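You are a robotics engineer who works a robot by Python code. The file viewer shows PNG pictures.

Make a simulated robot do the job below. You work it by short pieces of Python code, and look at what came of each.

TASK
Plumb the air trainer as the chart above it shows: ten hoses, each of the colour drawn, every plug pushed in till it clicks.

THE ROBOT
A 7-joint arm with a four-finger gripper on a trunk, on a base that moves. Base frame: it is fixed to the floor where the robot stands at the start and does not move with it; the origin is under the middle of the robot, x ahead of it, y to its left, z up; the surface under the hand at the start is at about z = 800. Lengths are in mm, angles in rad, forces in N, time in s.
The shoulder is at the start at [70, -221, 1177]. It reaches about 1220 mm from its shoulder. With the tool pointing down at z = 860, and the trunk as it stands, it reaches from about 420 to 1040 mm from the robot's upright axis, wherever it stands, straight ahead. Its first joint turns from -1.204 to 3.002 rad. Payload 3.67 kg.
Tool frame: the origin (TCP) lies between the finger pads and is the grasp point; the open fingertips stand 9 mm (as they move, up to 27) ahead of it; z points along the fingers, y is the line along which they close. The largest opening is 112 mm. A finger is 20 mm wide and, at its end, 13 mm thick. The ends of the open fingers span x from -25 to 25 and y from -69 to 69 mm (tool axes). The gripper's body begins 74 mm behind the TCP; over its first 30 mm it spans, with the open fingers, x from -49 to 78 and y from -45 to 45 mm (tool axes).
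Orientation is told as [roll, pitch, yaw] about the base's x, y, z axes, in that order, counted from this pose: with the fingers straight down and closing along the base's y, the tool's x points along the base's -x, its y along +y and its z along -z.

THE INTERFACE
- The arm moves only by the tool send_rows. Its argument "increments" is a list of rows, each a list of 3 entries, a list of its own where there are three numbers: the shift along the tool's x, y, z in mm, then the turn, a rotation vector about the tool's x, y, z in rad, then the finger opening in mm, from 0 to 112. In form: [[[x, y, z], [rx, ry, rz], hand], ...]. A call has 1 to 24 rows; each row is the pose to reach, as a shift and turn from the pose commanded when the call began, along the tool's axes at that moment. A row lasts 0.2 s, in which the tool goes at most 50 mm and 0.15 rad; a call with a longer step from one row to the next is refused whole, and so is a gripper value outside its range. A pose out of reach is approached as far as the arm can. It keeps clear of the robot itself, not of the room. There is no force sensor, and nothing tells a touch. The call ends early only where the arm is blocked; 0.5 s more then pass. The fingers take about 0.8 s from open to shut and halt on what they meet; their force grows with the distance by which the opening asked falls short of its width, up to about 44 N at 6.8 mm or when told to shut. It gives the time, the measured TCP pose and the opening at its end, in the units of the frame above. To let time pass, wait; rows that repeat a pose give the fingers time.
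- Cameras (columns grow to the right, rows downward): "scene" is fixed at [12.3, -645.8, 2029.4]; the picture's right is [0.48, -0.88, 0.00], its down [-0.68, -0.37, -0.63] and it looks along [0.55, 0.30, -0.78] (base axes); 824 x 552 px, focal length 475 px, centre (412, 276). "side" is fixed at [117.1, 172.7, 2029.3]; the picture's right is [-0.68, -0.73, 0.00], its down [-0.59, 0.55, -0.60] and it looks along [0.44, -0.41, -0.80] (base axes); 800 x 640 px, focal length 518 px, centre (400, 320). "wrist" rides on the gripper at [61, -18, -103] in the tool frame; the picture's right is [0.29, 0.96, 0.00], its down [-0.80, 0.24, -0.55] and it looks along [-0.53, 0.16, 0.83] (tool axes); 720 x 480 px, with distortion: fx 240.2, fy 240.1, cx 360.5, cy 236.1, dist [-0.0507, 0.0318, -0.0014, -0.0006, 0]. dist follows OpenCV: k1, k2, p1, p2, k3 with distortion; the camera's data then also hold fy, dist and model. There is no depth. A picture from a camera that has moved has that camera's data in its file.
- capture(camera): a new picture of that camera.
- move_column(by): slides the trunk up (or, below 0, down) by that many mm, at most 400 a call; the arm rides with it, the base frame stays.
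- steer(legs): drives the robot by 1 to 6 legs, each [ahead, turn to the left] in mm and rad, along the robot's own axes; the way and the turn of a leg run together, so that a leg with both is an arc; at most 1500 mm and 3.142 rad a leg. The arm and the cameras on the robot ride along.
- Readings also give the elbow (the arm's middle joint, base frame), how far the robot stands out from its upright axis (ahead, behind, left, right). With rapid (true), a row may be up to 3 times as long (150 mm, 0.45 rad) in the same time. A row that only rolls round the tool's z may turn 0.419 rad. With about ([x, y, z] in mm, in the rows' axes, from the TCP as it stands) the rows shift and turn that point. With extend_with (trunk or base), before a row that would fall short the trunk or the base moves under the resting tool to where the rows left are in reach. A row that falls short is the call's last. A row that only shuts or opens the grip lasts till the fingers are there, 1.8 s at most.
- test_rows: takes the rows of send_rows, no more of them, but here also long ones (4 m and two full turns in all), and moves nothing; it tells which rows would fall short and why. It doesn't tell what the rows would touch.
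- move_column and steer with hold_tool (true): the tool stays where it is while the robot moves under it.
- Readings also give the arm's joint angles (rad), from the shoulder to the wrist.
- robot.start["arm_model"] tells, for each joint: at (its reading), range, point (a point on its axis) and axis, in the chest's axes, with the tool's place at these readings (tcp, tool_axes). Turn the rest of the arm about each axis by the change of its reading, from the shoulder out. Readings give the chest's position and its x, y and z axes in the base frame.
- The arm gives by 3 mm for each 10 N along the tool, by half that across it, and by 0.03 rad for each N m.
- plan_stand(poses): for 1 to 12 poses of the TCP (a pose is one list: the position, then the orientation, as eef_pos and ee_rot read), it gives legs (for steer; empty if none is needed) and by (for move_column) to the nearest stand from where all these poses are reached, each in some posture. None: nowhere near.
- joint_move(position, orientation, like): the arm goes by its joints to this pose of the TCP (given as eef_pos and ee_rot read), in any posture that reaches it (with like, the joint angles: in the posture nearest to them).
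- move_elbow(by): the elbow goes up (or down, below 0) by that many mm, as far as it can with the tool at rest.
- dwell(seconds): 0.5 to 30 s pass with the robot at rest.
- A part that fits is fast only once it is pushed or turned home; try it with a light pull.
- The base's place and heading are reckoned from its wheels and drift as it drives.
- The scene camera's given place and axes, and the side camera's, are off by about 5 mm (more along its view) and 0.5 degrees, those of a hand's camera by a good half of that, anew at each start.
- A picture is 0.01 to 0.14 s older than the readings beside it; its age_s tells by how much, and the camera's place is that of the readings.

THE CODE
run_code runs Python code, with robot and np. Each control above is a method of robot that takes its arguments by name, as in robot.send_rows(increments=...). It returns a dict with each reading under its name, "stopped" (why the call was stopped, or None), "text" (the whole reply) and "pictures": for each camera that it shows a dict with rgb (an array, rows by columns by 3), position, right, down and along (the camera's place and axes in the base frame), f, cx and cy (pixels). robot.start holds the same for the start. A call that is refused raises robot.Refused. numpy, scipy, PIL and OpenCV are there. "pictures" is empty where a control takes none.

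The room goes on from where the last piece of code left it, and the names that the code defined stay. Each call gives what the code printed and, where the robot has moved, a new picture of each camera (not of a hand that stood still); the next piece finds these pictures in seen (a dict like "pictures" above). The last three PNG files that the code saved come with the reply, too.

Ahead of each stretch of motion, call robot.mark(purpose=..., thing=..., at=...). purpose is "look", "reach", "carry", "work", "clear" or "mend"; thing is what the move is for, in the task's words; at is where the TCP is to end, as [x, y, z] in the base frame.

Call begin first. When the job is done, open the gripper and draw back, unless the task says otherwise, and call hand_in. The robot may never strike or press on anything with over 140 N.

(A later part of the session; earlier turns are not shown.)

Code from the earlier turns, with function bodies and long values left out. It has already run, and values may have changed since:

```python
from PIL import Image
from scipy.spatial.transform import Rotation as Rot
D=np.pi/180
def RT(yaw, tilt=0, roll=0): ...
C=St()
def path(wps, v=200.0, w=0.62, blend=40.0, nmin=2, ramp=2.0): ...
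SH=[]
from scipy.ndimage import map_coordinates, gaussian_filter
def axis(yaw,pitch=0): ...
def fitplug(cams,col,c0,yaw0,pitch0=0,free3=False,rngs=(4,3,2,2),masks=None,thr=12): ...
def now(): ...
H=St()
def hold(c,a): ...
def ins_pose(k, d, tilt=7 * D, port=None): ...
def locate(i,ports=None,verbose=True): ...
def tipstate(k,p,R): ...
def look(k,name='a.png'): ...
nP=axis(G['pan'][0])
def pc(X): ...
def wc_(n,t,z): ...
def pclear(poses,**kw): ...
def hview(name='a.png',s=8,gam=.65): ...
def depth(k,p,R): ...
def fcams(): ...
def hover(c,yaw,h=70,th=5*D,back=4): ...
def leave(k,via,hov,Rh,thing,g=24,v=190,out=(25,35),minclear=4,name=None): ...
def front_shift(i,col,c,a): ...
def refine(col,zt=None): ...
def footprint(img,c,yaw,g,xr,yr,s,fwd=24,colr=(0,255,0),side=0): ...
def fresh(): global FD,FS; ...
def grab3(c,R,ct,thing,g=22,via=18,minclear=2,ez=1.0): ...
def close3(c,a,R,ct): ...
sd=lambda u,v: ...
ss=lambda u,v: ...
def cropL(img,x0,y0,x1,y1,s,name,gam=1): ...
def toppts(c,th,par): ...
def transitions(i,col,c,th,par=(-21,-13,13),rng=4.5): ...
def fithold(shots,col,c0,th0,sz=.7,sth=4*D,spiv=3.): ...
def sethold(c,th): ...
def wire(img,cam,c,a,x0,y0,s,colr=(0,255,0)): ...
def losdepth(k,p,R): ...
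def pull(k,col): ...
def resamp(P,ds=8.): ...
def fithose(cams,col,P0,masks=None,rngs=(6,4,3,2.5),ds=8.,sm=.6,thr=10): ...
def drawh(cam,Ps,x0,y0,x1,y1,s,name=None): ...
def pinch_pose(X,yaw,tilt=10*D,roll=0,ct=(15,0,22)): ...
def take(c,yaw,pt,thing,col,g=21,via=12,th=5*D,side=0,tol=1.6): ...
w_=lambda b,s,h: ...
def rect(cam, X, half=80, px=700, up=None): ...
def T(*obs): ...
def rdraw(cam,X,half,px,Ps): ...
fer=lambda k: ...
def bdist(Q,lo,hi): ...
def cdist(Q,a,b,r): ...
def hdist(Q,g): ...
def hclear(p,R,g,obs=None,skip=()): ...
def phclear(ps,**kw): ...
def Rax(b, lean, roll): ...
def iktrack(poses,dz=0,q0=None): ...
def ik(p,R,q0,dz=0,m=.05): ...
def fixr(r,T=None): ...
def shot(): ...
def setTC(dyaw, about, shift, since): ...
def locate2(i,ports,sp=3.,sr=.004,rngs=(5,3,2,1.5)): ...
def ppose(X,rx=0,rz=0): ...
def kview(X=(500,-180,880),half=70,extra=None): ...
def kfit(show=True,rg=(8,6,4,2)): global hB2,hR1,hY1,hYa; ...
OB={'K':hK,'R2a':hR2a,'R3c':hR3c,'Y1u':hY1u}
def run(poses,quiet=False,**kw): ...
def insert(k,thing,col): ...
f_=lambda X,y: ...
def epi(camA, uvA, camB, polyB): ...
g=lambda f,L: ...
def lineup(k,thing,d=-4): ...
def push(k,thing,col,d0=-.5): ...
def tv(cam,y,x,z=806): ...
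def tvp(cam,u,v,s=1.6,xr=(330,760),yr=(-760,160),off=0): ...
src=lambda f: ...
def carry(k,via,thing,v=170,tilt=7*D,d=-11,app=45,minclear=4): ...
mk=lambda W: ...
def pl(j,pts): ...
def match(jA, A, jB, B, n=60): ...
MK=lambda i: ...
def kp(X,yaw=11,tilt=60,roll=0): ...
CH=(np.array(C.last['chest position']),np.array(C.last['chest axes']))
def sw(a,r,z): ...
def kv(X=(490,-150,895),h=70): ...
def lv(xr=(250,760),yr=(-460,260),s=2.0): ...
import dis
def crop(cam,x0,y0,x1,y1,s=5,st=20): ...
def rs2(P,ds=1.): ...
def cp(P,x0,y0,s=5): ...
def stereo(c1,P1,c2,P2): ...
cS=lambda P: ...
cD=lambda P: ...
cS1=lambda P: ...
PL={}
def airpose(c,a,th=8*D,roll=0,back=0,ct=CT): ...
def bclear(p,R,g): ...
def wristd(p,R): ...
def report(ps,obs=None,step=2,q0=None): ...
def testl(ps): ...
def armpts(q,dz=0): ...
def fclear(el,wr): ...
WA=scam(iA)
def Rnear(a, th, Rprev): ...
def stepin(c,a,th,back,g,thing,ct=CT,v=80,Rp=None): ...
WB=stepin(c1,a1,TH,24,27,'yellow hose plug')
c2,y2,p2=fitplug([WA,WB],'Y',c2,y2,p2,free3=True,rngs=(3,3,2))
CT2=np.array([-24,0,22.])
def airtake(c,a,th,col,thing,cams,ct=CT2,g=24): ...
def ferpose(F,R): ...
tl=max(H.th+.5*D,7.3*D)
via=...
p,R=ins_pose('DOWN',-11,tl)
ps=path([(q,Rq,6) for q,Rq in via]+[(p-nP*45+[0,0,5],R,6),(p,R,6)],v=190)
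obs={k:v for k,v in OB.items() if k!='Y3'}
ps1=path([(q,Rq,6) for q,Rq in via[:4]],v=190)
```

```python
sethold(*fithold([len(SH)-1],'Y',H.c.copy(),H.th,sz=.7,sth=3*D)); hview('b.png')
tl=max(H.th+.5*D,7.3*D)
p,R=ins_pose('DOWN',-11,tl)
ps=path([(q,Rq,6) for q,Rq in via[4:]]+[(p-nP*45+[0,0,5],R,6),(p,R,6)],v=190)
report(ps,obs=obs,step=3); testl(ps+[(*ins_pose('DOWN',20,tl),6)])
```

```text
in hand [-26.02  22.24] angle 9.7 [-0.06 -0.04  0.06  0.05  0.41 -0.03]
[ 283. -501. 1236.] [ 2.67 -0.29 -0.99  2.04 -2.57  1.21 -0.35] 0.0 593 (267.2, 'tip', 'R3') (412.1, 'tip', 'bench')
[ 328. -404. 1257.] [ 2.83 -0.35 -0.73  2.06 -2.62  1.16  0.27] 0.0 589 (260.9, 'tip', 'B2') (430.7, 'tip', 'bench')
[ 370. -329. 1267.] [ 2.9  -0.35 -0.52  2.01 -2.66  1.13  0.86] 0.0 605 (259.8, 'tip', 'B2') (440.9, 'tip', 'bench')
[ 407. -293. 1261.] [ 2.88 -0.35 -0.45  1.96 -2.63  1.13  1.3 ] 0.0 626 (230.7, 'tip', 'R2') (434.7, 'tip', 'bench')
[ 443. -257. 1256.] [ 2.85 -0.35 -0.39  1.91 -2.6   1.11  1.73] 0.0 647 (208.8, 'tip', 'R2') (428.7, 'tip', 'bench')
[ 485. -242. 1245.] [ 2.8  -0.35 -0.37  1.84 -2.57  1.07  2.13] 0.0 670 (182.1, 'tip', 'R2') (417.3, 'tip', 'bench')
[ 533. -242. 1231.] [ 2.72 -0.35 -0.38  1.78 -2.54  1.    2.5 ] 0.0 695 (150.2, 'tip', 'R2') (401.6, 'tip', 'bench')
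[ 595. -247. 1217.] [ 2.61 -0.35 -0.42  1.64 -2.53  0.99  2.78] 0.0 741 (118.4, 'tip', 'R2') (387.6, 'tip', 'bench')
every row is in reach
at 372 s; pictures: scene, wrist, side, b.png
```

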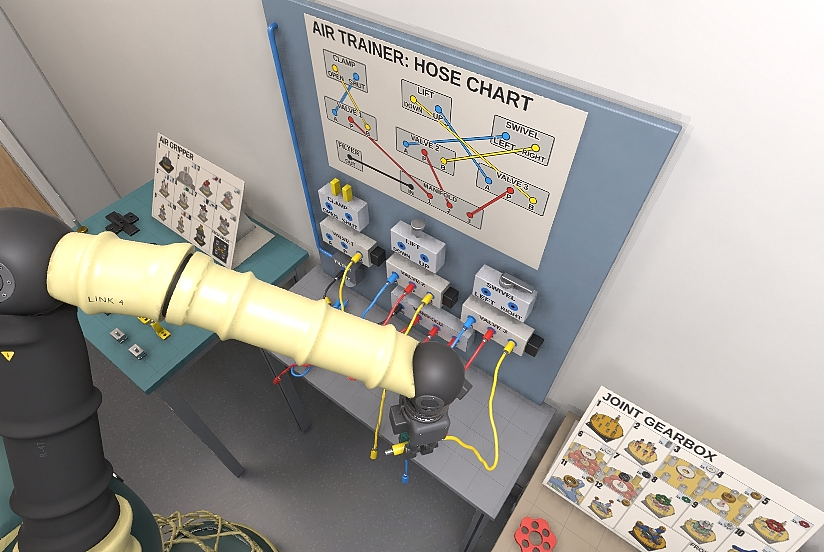

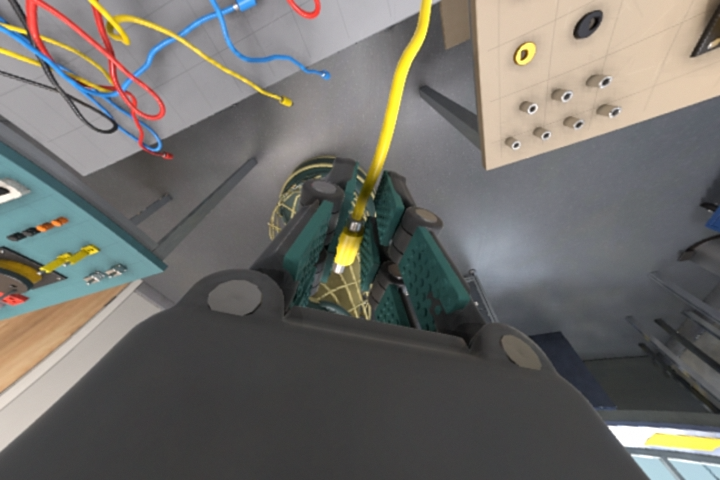

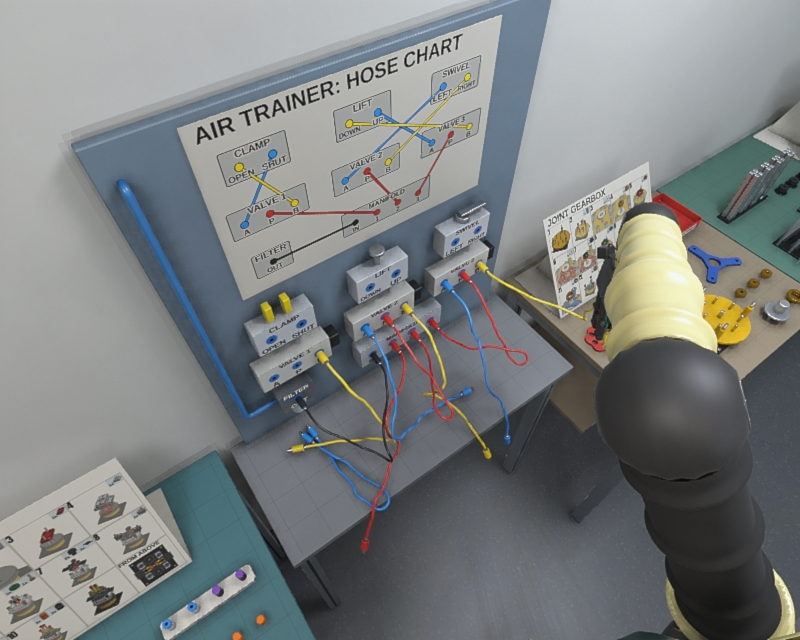

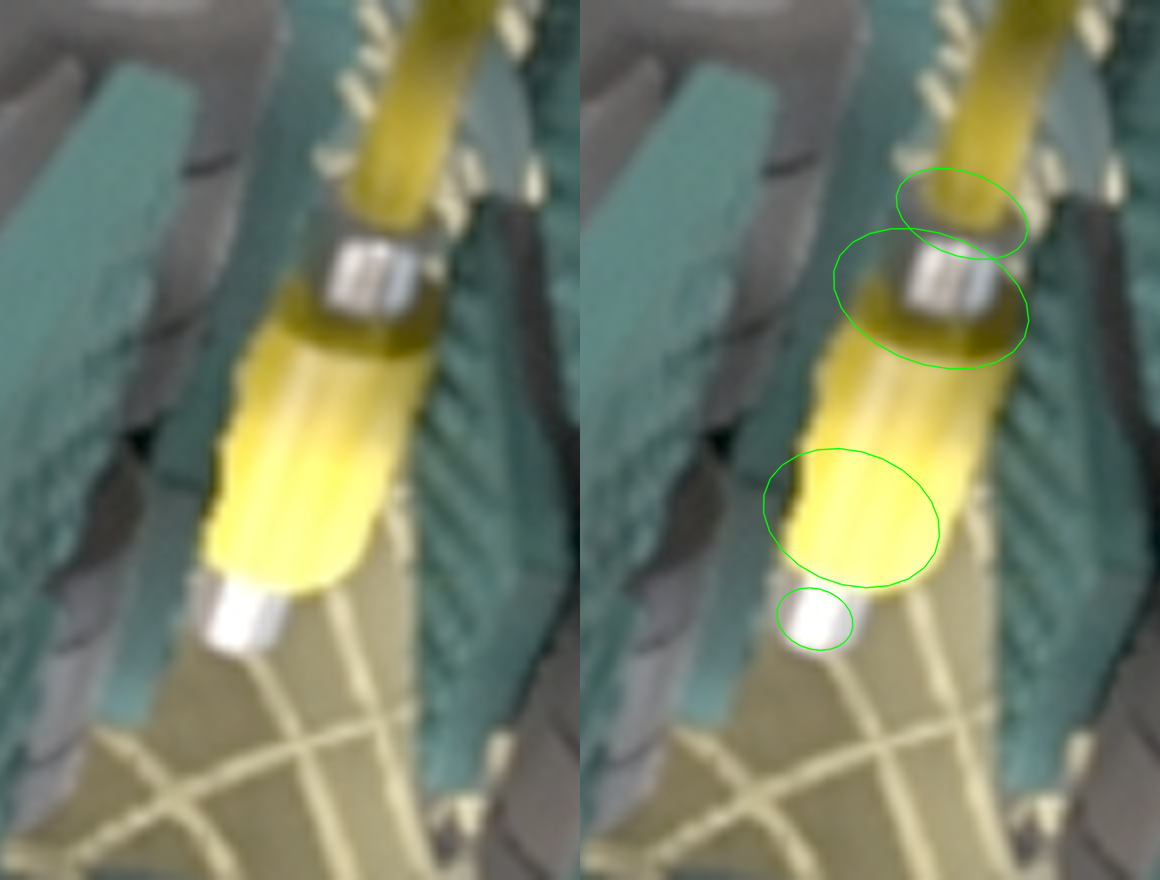

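```python
sethold(np.array([-25.9,0,22.1]),8.2*D); tl=8.7*D
carry('DOWN',via[4:],'yellow hose plug',v=190,tilt=tl)
```

```text
23 clearance (39.5, 'tip', 'top', 22)
t 373.7 pos [ 335.78 -393.83 1256.6 ] err [-274.88 -145.18   40.35] rot err deg [ -6.42   5.59 117.36] gap 16.2 stopped None q [2.894, -0.274, -0.609, 2.049, -2.717, 1.1, 0.445] elbow [  18. -103. 1676.]
time: 373.7
eef_pos: [333.7, -395.1, 1256.6]
ee_rot: [0.005, -0.028, 1.916]
finger_gap: 16.2
joint angles: [2.894, -0.274, -0.609, 2.049, -2.717, 1.1, 0.445]
elbow: [17.3, -103.2, 1675.8]
out of reach, approached as far as the arm can: row 5 (row 5: the arm would meet the robot's body; short by 24.0 mm and 0.087 rad)
joints allow a turn about the tool's z of: [0.0, -3.491]
trunk travel left (down, up): [-642.0, 198.0]
robot x, y, heading: [-208.9, -2.2, -0.008]
stands out: [615.0, 280.0, 300.0, 471.0]
chest position: [-205.9, -1.2, 1194.3]
chest axes: [[1.0, -0.006, -0.0003], [0.006, 1.0, 0.0011], [0.0003, -0.0011, 1.0]]
Traceback (most recent call last):
  File "code219", line 2, in <module>
    carry('DOWN',via[4:],'yellow hose plug',v=190,tilt=tl)
    ~~~~~^^^^^^^^^^^^^^^^^^^^^^^^^^^^^^^^^^^^^^^^^^^^^^^^^
  File "code156", line 8, in carry
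    run(ps_); shot(); p,R=locate(len(SH)-1); tipstate(k,p,R); look(k)
    ~~~^^^^^
  File "code119", line 5, in run
    return _run0(poses,quiet=quiet,**kw)
  File "code94", line 22, in run
    print(r['text']); raise RuntimeError('stopped')
                      ^^^^^^^^^^^^^^^^^^^^^^^^^^^^^
RuntimeError: stopped
at 374 s; pictures: scene, wrist, side
```

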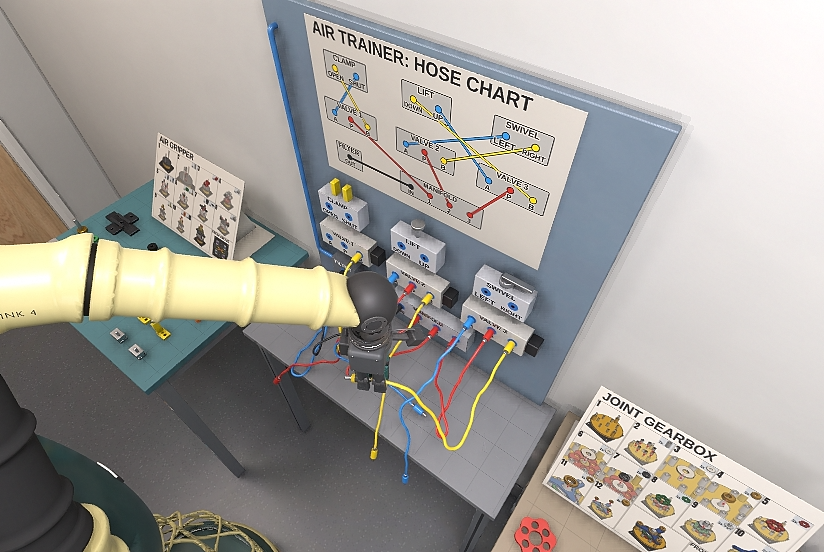

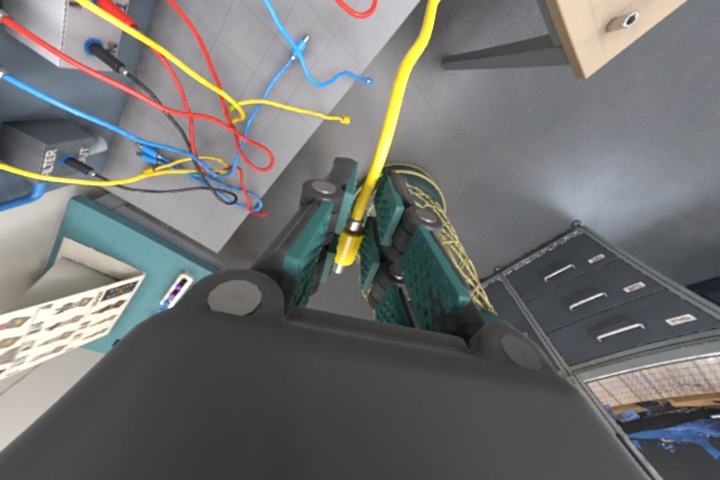

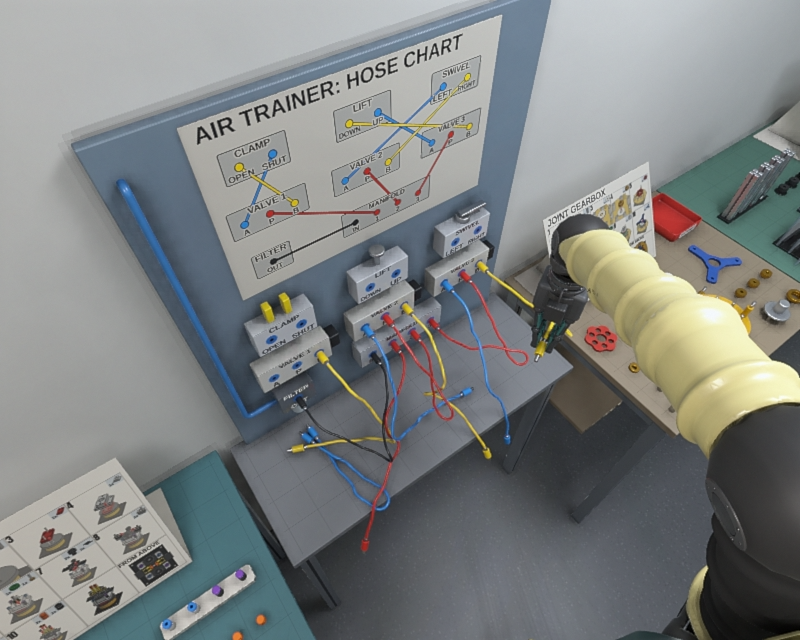

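```python
def resync():
    p,R=now(); C.p,C.R=p.copy(),R.copy(); global CH; CH=(np.array(C.last['chest position']),np.array(C.last['chest axes']))
resync(); print(C.p,pc(C.p))
p,R=ins_pose('DOWN',-11,tl)
cands={'A':[ferpose(wc_(-250,-120,1240),RT(90*D,3*D)),ferpose(wc_(-190,0,1230),RT(35*D,5*D))],
 'B':[ferpose(wc_(-220,-130,1215),RT(90*D,3*D)),ferpose(wc_(-175,0,1215),RT(35*D,6*D))],
 'C':[ferpose(wc_(-270,-90,1200),RT(90*D,8*D)),ferpose(wc_(-190,15,1205),RT(35*D,8*D))]}
for k,vv in cands.items():
    ps=path([(q,Rq,6) for q,Rq in vv]+[(p-nP*45+[0,0,5],R,6),(p,R,6)],v=170)
    print(k,len(ps),pclear(ps),phclear(ps,obs=obs)); testl(ps+[(*ins_pose('DOWN',20,tl),6)])
```

```text
[ 337.32 -393.77 1257.11] [[-320.   -146.56 1257.11]]
A 20 (39.5, 'tip', 'top', 19) (114.4, 'tip', 'R2', 19)
every row is in reach
B 20 (39.5, 'tip', 'top', 19) (114.4, 'tip', 'R2', 19)
every row is in reach
C 20 (39.5, 'tip', 'top', 19) (114.4, 'tip', 'R2', 19)
every row is in reach
at 374 s; pictures: scene, wrist, side
```

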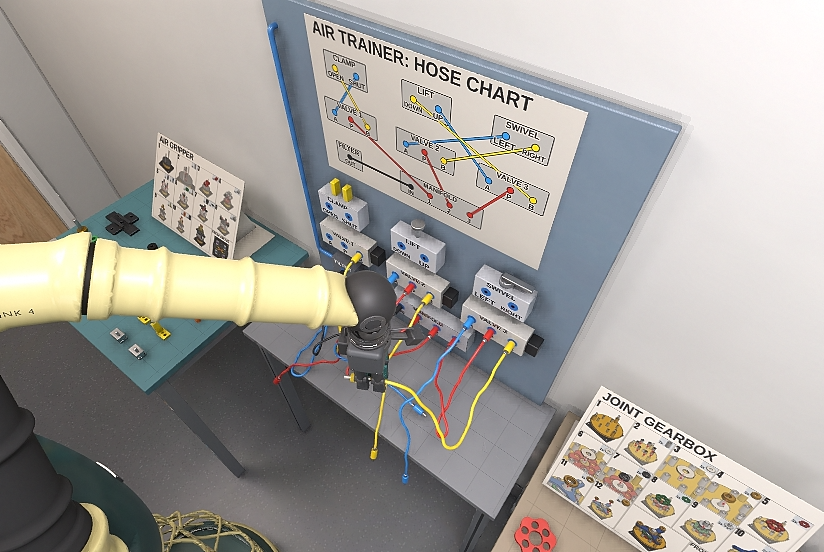

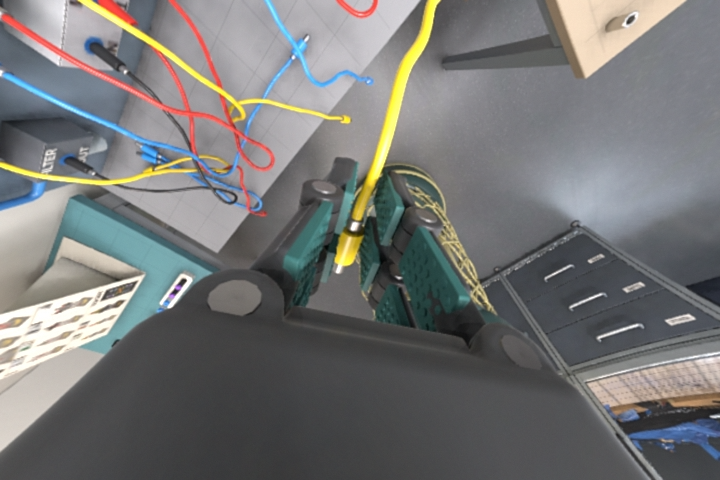

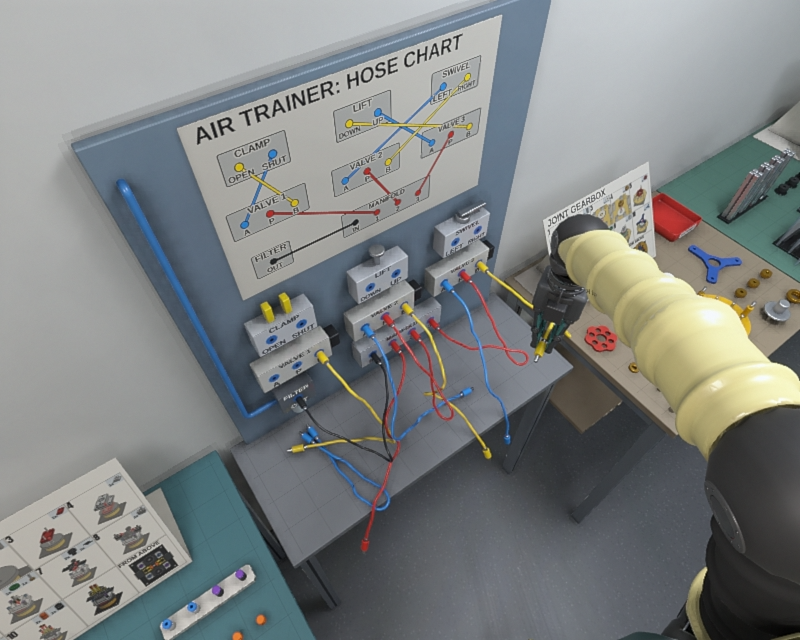

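```python
vv=[ferpose(wc_(-232,-125,1222),RT(90*D,3*D)),ferpose(wc_(-180,0,1215),RT(35*D,6*D))]
ps=path([(q,Rq,6) for q,Rq in vv]+[(p-nP*50+[0,0,5],R,6)],v=150)
robot.mark(purpose='carry',thing='yellow hose plug',at=p.tolist())
run(ps); shot()
```

```text
t 378.3 pos [ 559.47 -242.04 1222.3 ] err [-1.62  0.08  1.05] rot err deg [-0.08  0.23  0.26] gap 16.2 stopped None q [2.707, -0.244, -0.262, 1.719, -2.733, 0.93, 2.92] elbow [ 110. -106. 1639.]
at 378 s; pictures: scene, wrist, side
```

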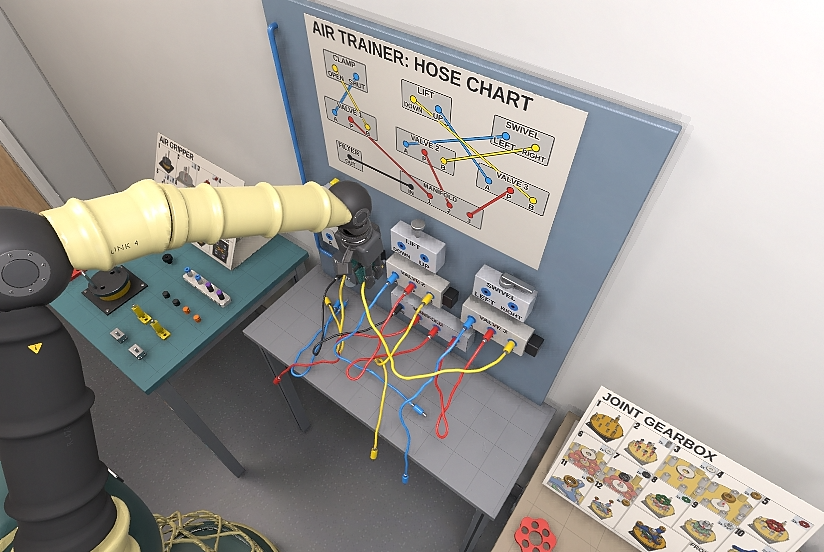

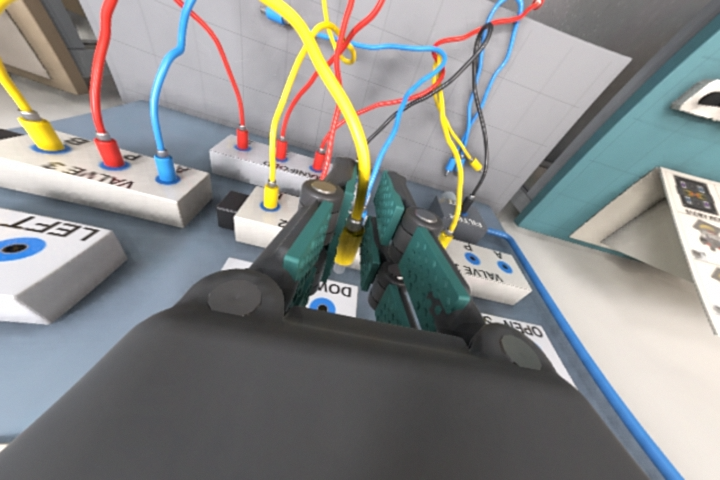

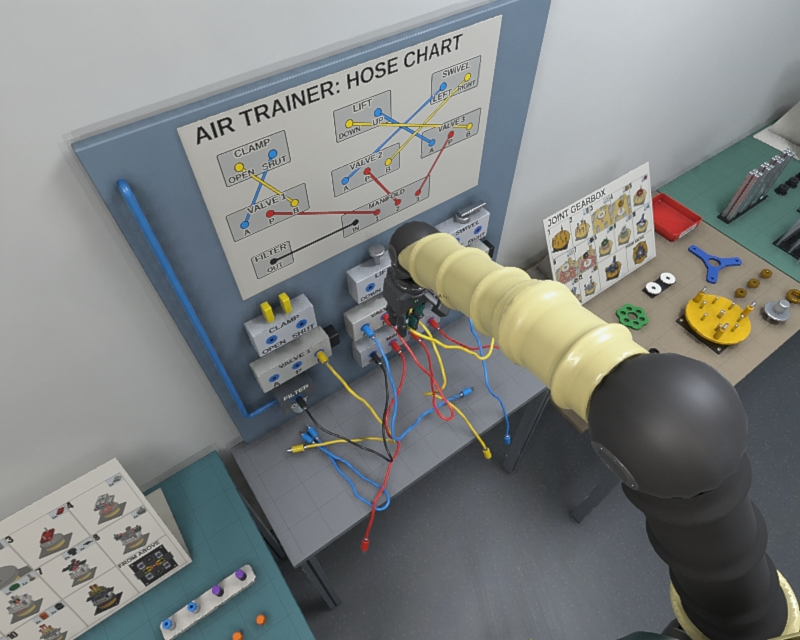

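```python
testl([(*ins_pose('DOWN',d,tl),6) for d in(-40,-20,-11,0,10,20)])
carry('DOWN',[],'yellow hose plug',v=120,tilt=tl,app=22)
```

```text
every row is in reach
4 clearance (39.5, 'tip', 'top', 3)
t 383.0 pos [ 609.38 -245.24 1217.  ] err [-1.28  3.41  0.75] rot err deg [-0.1   0.12  0.26] gap 16.2 stopped None q [2.609, -0.243, -0.302, 1.585, -2.709, 0.976, 2.92] elbow [ 151. -110. 1613.]
Traceback (most recent call last):
  File "code156", line 8, in carry
    run(ps_); shot(); p,R=locate(len(SH)-1); tipstate(k,p,R); look(k)
                          ~~~~~~^^^^^^^^^^^
  File "code21", line 11, in locate
    m,n,ok=ringedges(cam,ch,c,G['pan'][0],12.,rng,25); ok&=maskok(M,m)
           ~~~~~~~~~^^^^^^^^^^^^^^^^^^^^^^^^^^^^^^^^^
  File "code12", line 46, in ringedges
    uv=proj(cam,ringpts(c,yaw,r)); n=loopn(uv); m,ok=edges(ch,uv,n,rng,thr); return m,n,ok
                ~~~~~~~^^^^^^^^^
  File "code12", line 24, in ringpts
    t=np.array([-np.sin(yaw),np.cos(yaw),0]); return c+r*(np.cos(TH)[:,None]*t+np.sin(TH)[:,None]*np.array([0,0,1.]))
                                                          ~~~~~~~~~~^^^^^^^^
IndexError: invalid index to scalar variable.
at 383 s; pictures: scene, wrist, side
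```

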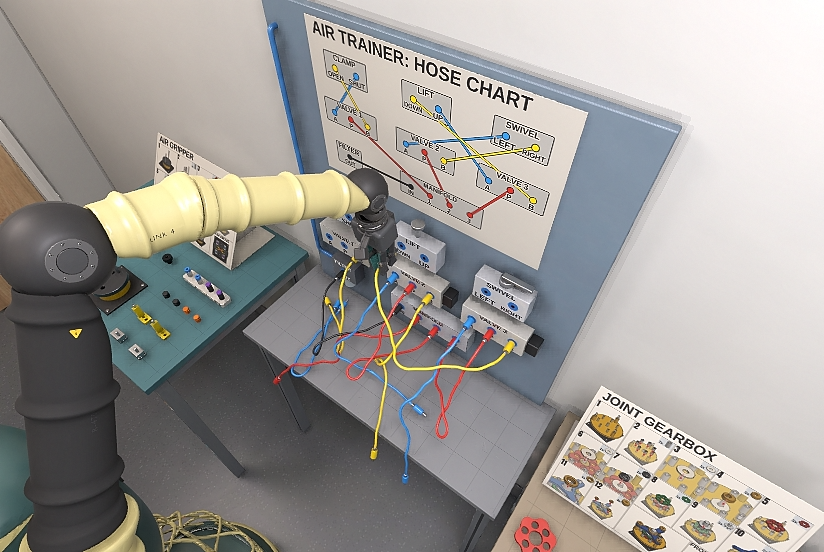

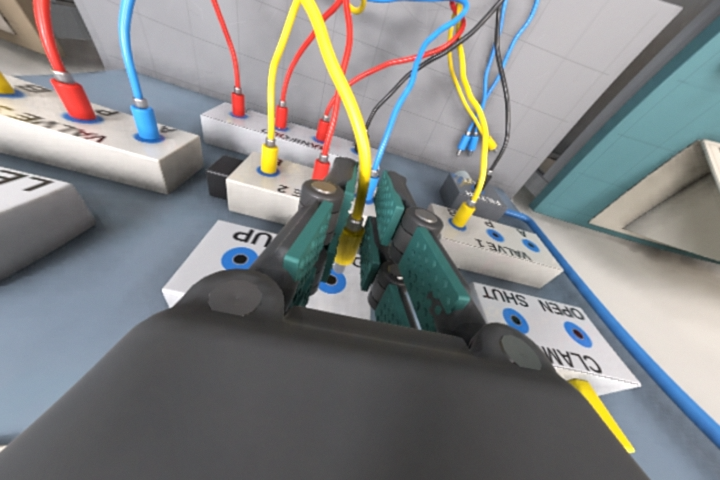

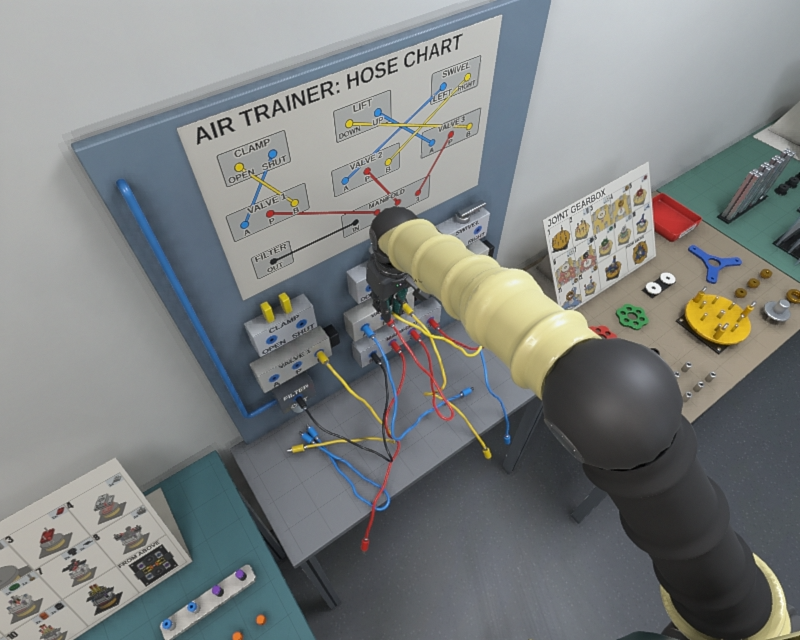

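```python
import linecache,re,types
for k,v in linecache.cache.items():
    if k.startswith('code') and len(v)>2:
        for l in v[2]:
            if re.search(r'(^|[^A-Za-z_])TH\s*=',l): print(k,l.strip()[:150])
mine={'W','X','c','a','p','R','CT','CT2','PL','B2','Y3','Y2','B3','crop','cp','cS','cD','RL','q0','obs','via','report','stereo','rs2','SHO','TH','W1','WA','WB','Ri','R1_','tl','hp','hR','X2','X3','cands','vv','bclear','fclear','stepin','airtake','ferpose','FS1','FD1'}
def gl(co):
    s={i.argval for i in dis.get_instructions(co) if i.opname=='LOAD_GLOBAL'}
    for k in co.co_consts:
        if isinstance(k,types.CodeType): s|=gl(k)
    return s
for n_,f_ in list(globals().items()):
    if isinstance(f_,types.FunctionType) and f_.__code__.co_filename.startswith('code'):
        u=gl(f_.__code__)&mine
        if u: print(n_,f_.__code__.co_filename,u)
```

```text
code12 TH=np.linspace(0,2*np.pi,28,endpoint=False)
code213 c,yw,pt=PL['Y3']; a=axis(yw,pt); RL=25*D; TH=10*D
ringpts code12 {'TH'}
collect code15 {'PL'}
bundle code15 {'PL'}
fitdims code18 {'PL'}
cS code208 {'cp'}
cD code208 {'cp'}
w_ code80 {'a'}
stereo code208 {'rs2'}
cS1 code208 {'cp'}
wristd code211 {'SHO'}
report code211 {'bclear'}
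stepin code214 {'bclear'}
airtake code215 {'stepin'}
at 383 s; pictures: none, as the robot has not moved
```

```python
TH=np.linspace(0,2*np.pi,28,endpoint=False)
p,R=locate(len(SH)-1); tipstate('DOWN',p,R); look('DOWN')
H.e=p-C.p; H.er=Rot.from_matrix(R@C.R.T).as_rotvec(); H.tilt=tl; print(H.e,H.er/D)
```

```text
locate [ 0.16 -0.36 -0.29] [-0.01  0.06 -0.23] bias -0.04 [('OPEN', 28), ('1A', 28), ('1P', 28), ('DOWN', 11), ('2B', 18), ('M1', 13), ('3A', 18), ('3P', 17)] rms 0.33
tip vs DOWN depth -12.0 left 2.7 up -0.3 | axis left -0.0 up 0.3 deg
[-0.6   2.81 -0.1 ] [-0.1   0.24 -0.01]
at 383 s; pictures: a.png
```

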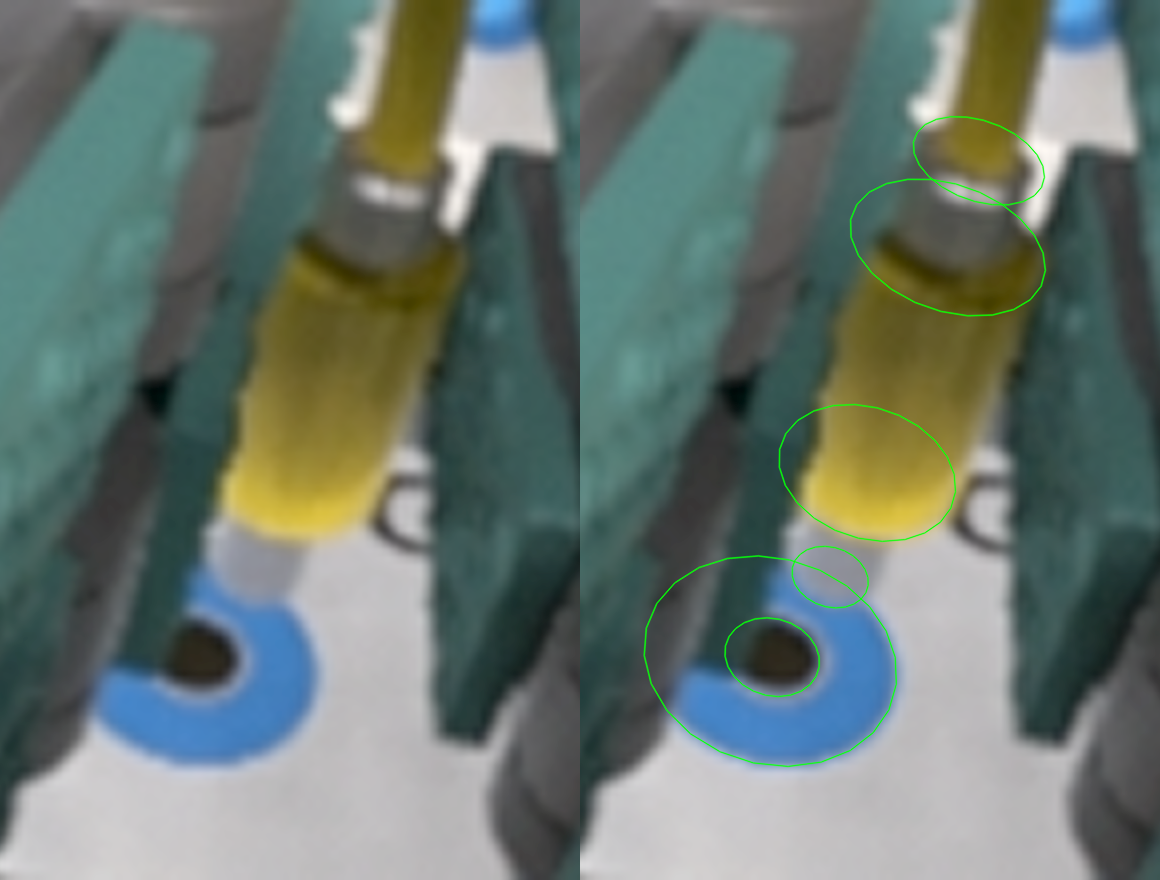

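```python
off,dep=lineup('DOWN','yellow hose plug into LIFT DOWN',d=-4); print(off,dep)
if off<1.5: push('DOWN','yellow hose plug into LIFT DOWN','Y',-.5)
```

```text
locate [ 0.12  0.02 -0.52] [-0.03  0.18 -0.19] bias 0.03 [('OPEN', 28), ('SHUT', 10), ('1A', 28), ('1P', 28), ('1B', 19), ('DOWN', 16), ('2B', 19), ('IN', 11), ('M1', 14), ('M2', 10), ('M3', 12), ('3A', 19), ('3P', 21)] rms 0.38
tip vs DOWN depth -4.6 left -1.0 up -1.6 | axis left 0.0 up 0.2 deg
1.8497290763099683 -4.604863410037133
at 384 s; pictures: scene, wrist, side, a.png
```

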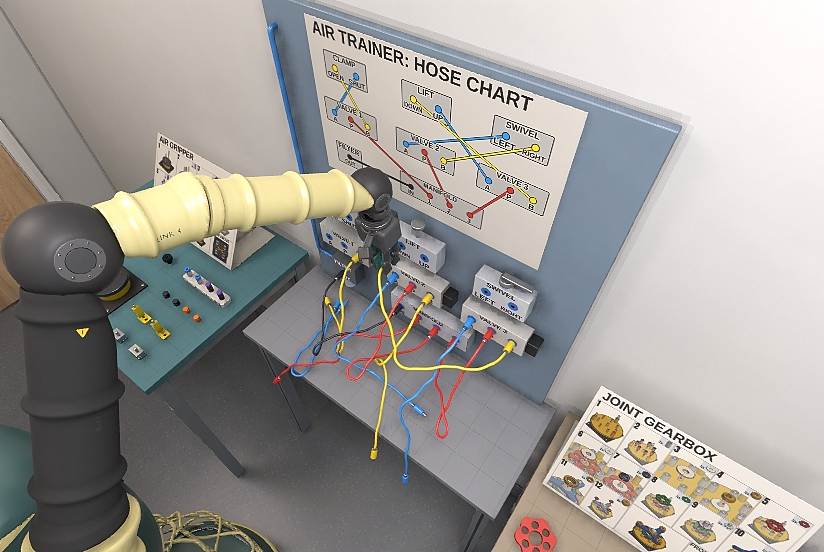

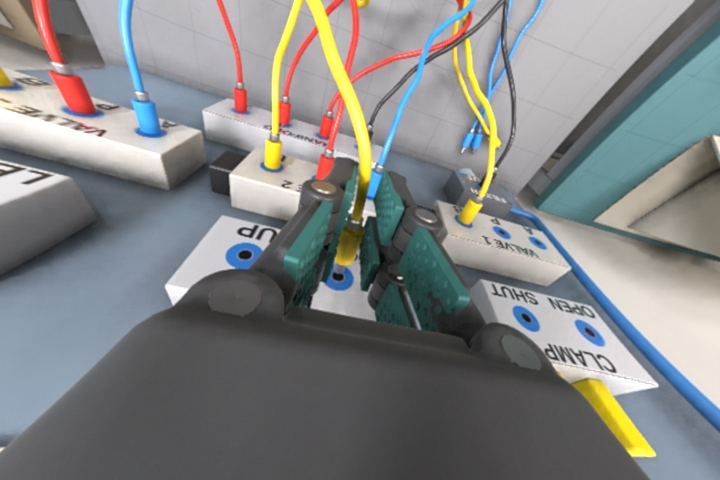

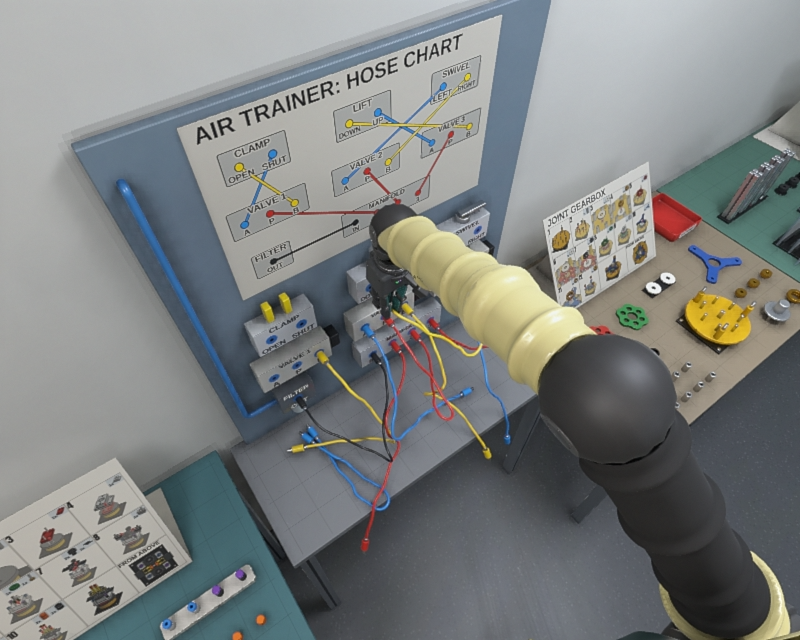

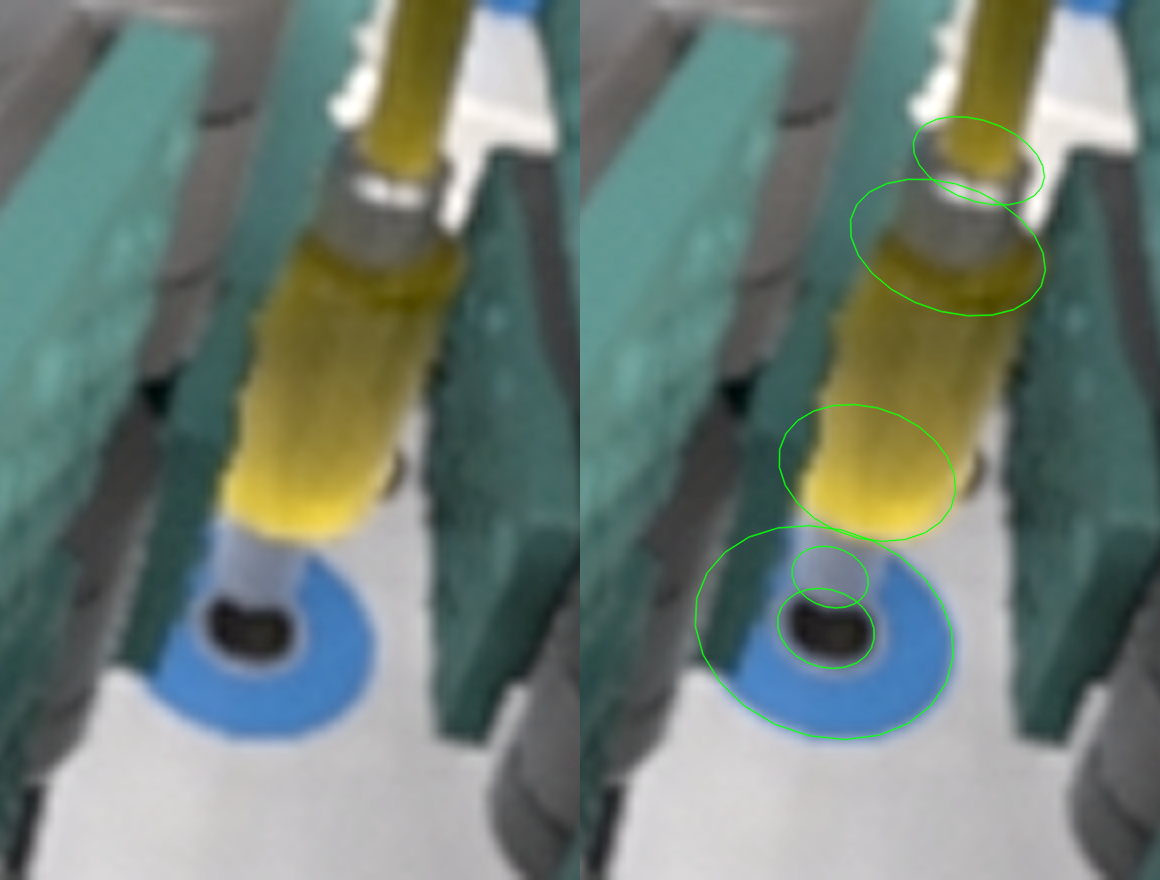

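```python
off,dep=lineup('DOWN','yellow hose plug into LIFT DOWN',d=-1.5); print(off,dep)
if off<1.5: push('DOWN','yellow hose plug into LIFT DOWN','Y',0)
```

```text
locate [ 0.   -0.24 -0.34] [-0.01  0.05 -0.23] bias -0.02 [('OPEN', 28), ('SHUT', 15), ('1A', 28), ('1P', 28), ('1B', 17), ('DOWN', 11), ('2B', 17), ('3A', 17), ('3P', 18)] rms 0.30
tip vs DOWN depth -1.0 left 0.5 up 1.2 | axis left 0.0 up 0.7 deg
1.3035347528539911 -1.0213351241355073
tip vs DOWN depth 14.0 left 0.1 up 0.5 | axis left -0.1 up -0.0 deg
tip vs DOWN depth 13.7 left 0.1 up 0.5 | axis left 0.1 up 0.9 deg
holds 13.99 13.71 los 14.57 14.29 gap 16.2
at 387 s; pictures: scene, wrist, side, a.png
```

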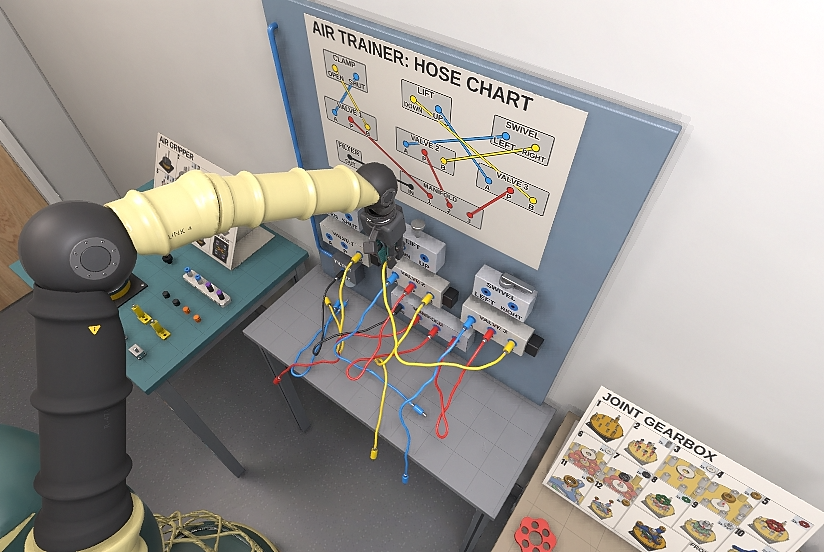

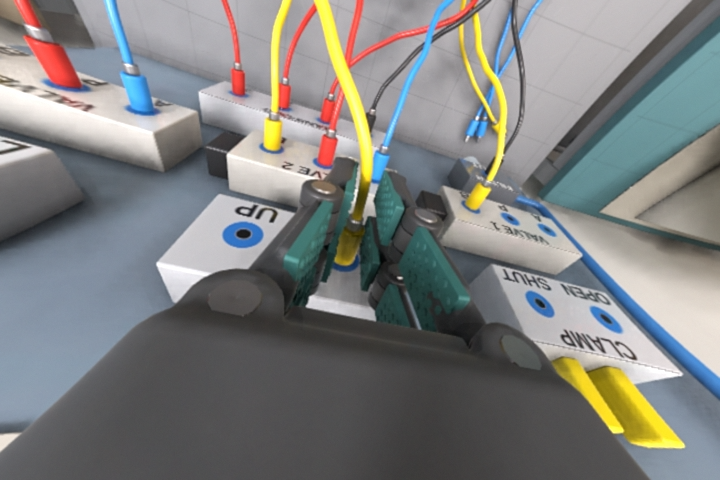

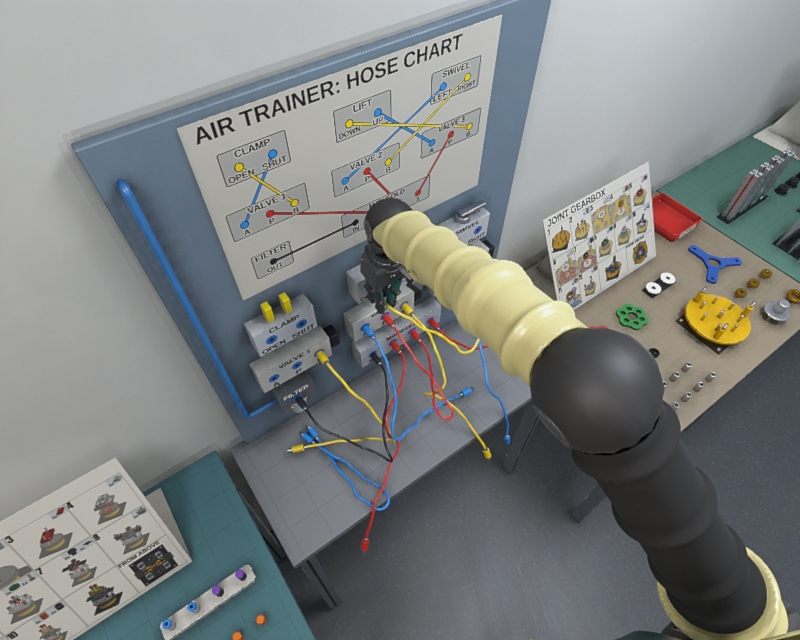

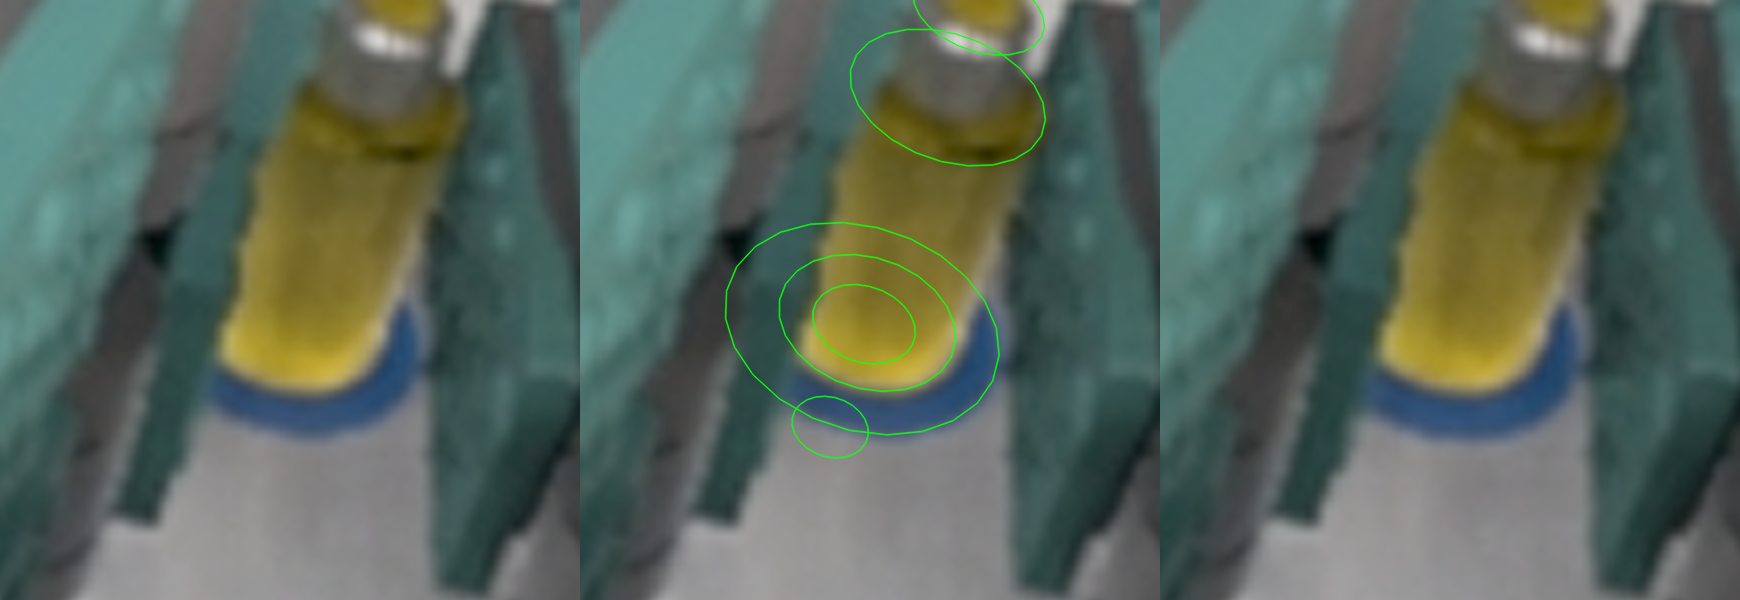

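```python
fresh()
Image.fromarray(crop(FS,330,200,540,500)).save('a.png')
Image.fromarray(crop(FD,350,240,560,470)).save('b.png')
def transport(P,u):
    T=np.diff(P,axis=0); T/=np.linalg.norm(T,axis=1)[:,None]; u=u-T[0]*(u@T[0])
    for i in range(len(T)-1):
        u=u-(u@T[i+1])/(1+T[i]@T[i+1])*(T[i]+T[i+1])
    return u/np.linalg.norm(u),T[-1]
def herm(F0,F1,a1,L=515,N=60):
    s=np.linspace(0,1,N)[:,None]
    def cv(m): return (1-s)**3*F0+3*(1-s)**2*s*(F0-nP*m)+3*(1-s)*s*s*(F1-a1*m)+s**3*F1
    ms=np.linspace(40,330,30); m=ms[np.argmin([abs(np.linalg.norm(np.diff(cv(m),axis=0),axis=1).sum()-L) for m in ms])]; return cv(m)
def rsN(P,N=60):
    L=np.r_[0,np.cumsum(np.linalg.norm(np.diff(P,axis=0),axis=1))]; t=np.linspace(0,L[-1],N); return np.stack([np.interp(t,L,P[:,k]) for k in range(3)],1)
def twist(P,k,poses):
    # twist put into hose P (fixed in port k) along hand poses, the first being the grasp
    F0=fer(k); out=[]; hc=np.array([-4,0,20.]); ha=np.array([-.99,0,.14])
    def ang(Cv,R):
        u,t=transport(Cv,np.array([0,0,1.])); h=-R[:,2]; h=h-t*(h@t); return np.arctan2(np.cross(u,h)@t,u@h)
    p,R=poses[0][:2]; C0=herm(F0,p+R@hc,R@ha); P=rsN(gaussian_filter(P,(1,0),mode='nearest'))
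    for w in np.linspace(0,1,25): out.append(ang(P*(1-w)+C0*w,R))
    for q in poses: out.append(ang(herm(F0,q[0]+q[1]@hc,q[1]@ha),q[1]))
    o=np.unwrap(out); return np.round((o[[24,-1]]-o[0])/D)
def pathfrom(p0,R0_,wps,**kw):
    sv=(C.p,C.R,C.g); C.p,C.R=p0,R0_
    try: return path(wps,**kw)
    finally: C.p,C.R,C.g=sv
cB,yB,pB=fitplug([WA,FS,FD],'B',*PL['B2'],free3=True,rngs=(5,3,2)); PL['B2']=(cB,yB,pB)
def Rhead(a,th,hd):
    # grip on a plug along a with the fingers pointing to heading hd
    rs=np.arange(-180,180,.5)*D; R0_=Rax(a,th,0); Rs=[Rot.from_rotvec(a*r).as_matrix()@R0_ for r in rs]
    return max(Rs,key=lambda R: (R[0,2]*np.cos(hd)+R[1,2]*np.sin(hd))/np.hypot(R[0,2],R[1,2]))
for nm,k0,k1 in [('Y2','2B','RIGHT'),('B2','3A','UP')]:
    c,yw,pt=PL[nm]; a=axis(yw,pt); tt=pc(c)[0][1]; pe,Re=ins_pose(k1,-11,9*D); te=pc(pe)[0][1]
    for hd,mid in [(-50,(130,100,40)),(45,(-135,-100,-50))]:
        R=Rhead(a,10*D,hd*D); p=c-R@CT2
        ps=[(p,R,6)]+pathfrom(p,R,[(wc_(-370,tt,900),RT(mid[0]*D,-10*D),6),(wc_(-350,tt,1230),RT(mid[1]*D,0),6),(wc_(-220,te,1250),RT(mid[2]*D,0),6),(pe,Re,6)],v=100,w=.3)
        print(nm,hd,twist(OB[nm],k0,ps))
```

```text
plug [ 351.86 -443.76  682.1 ] yaw -170.1 pitch -77.7 n [22, 26, 23] rms 0.31
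Y2 -50 [ 101. -251.]
Y2 45 [ 93. 195.]
B2 -50 [  10. -115.]
B2 45 [  8. 336.]
at 387 s; pictures: a.png, b.png
```

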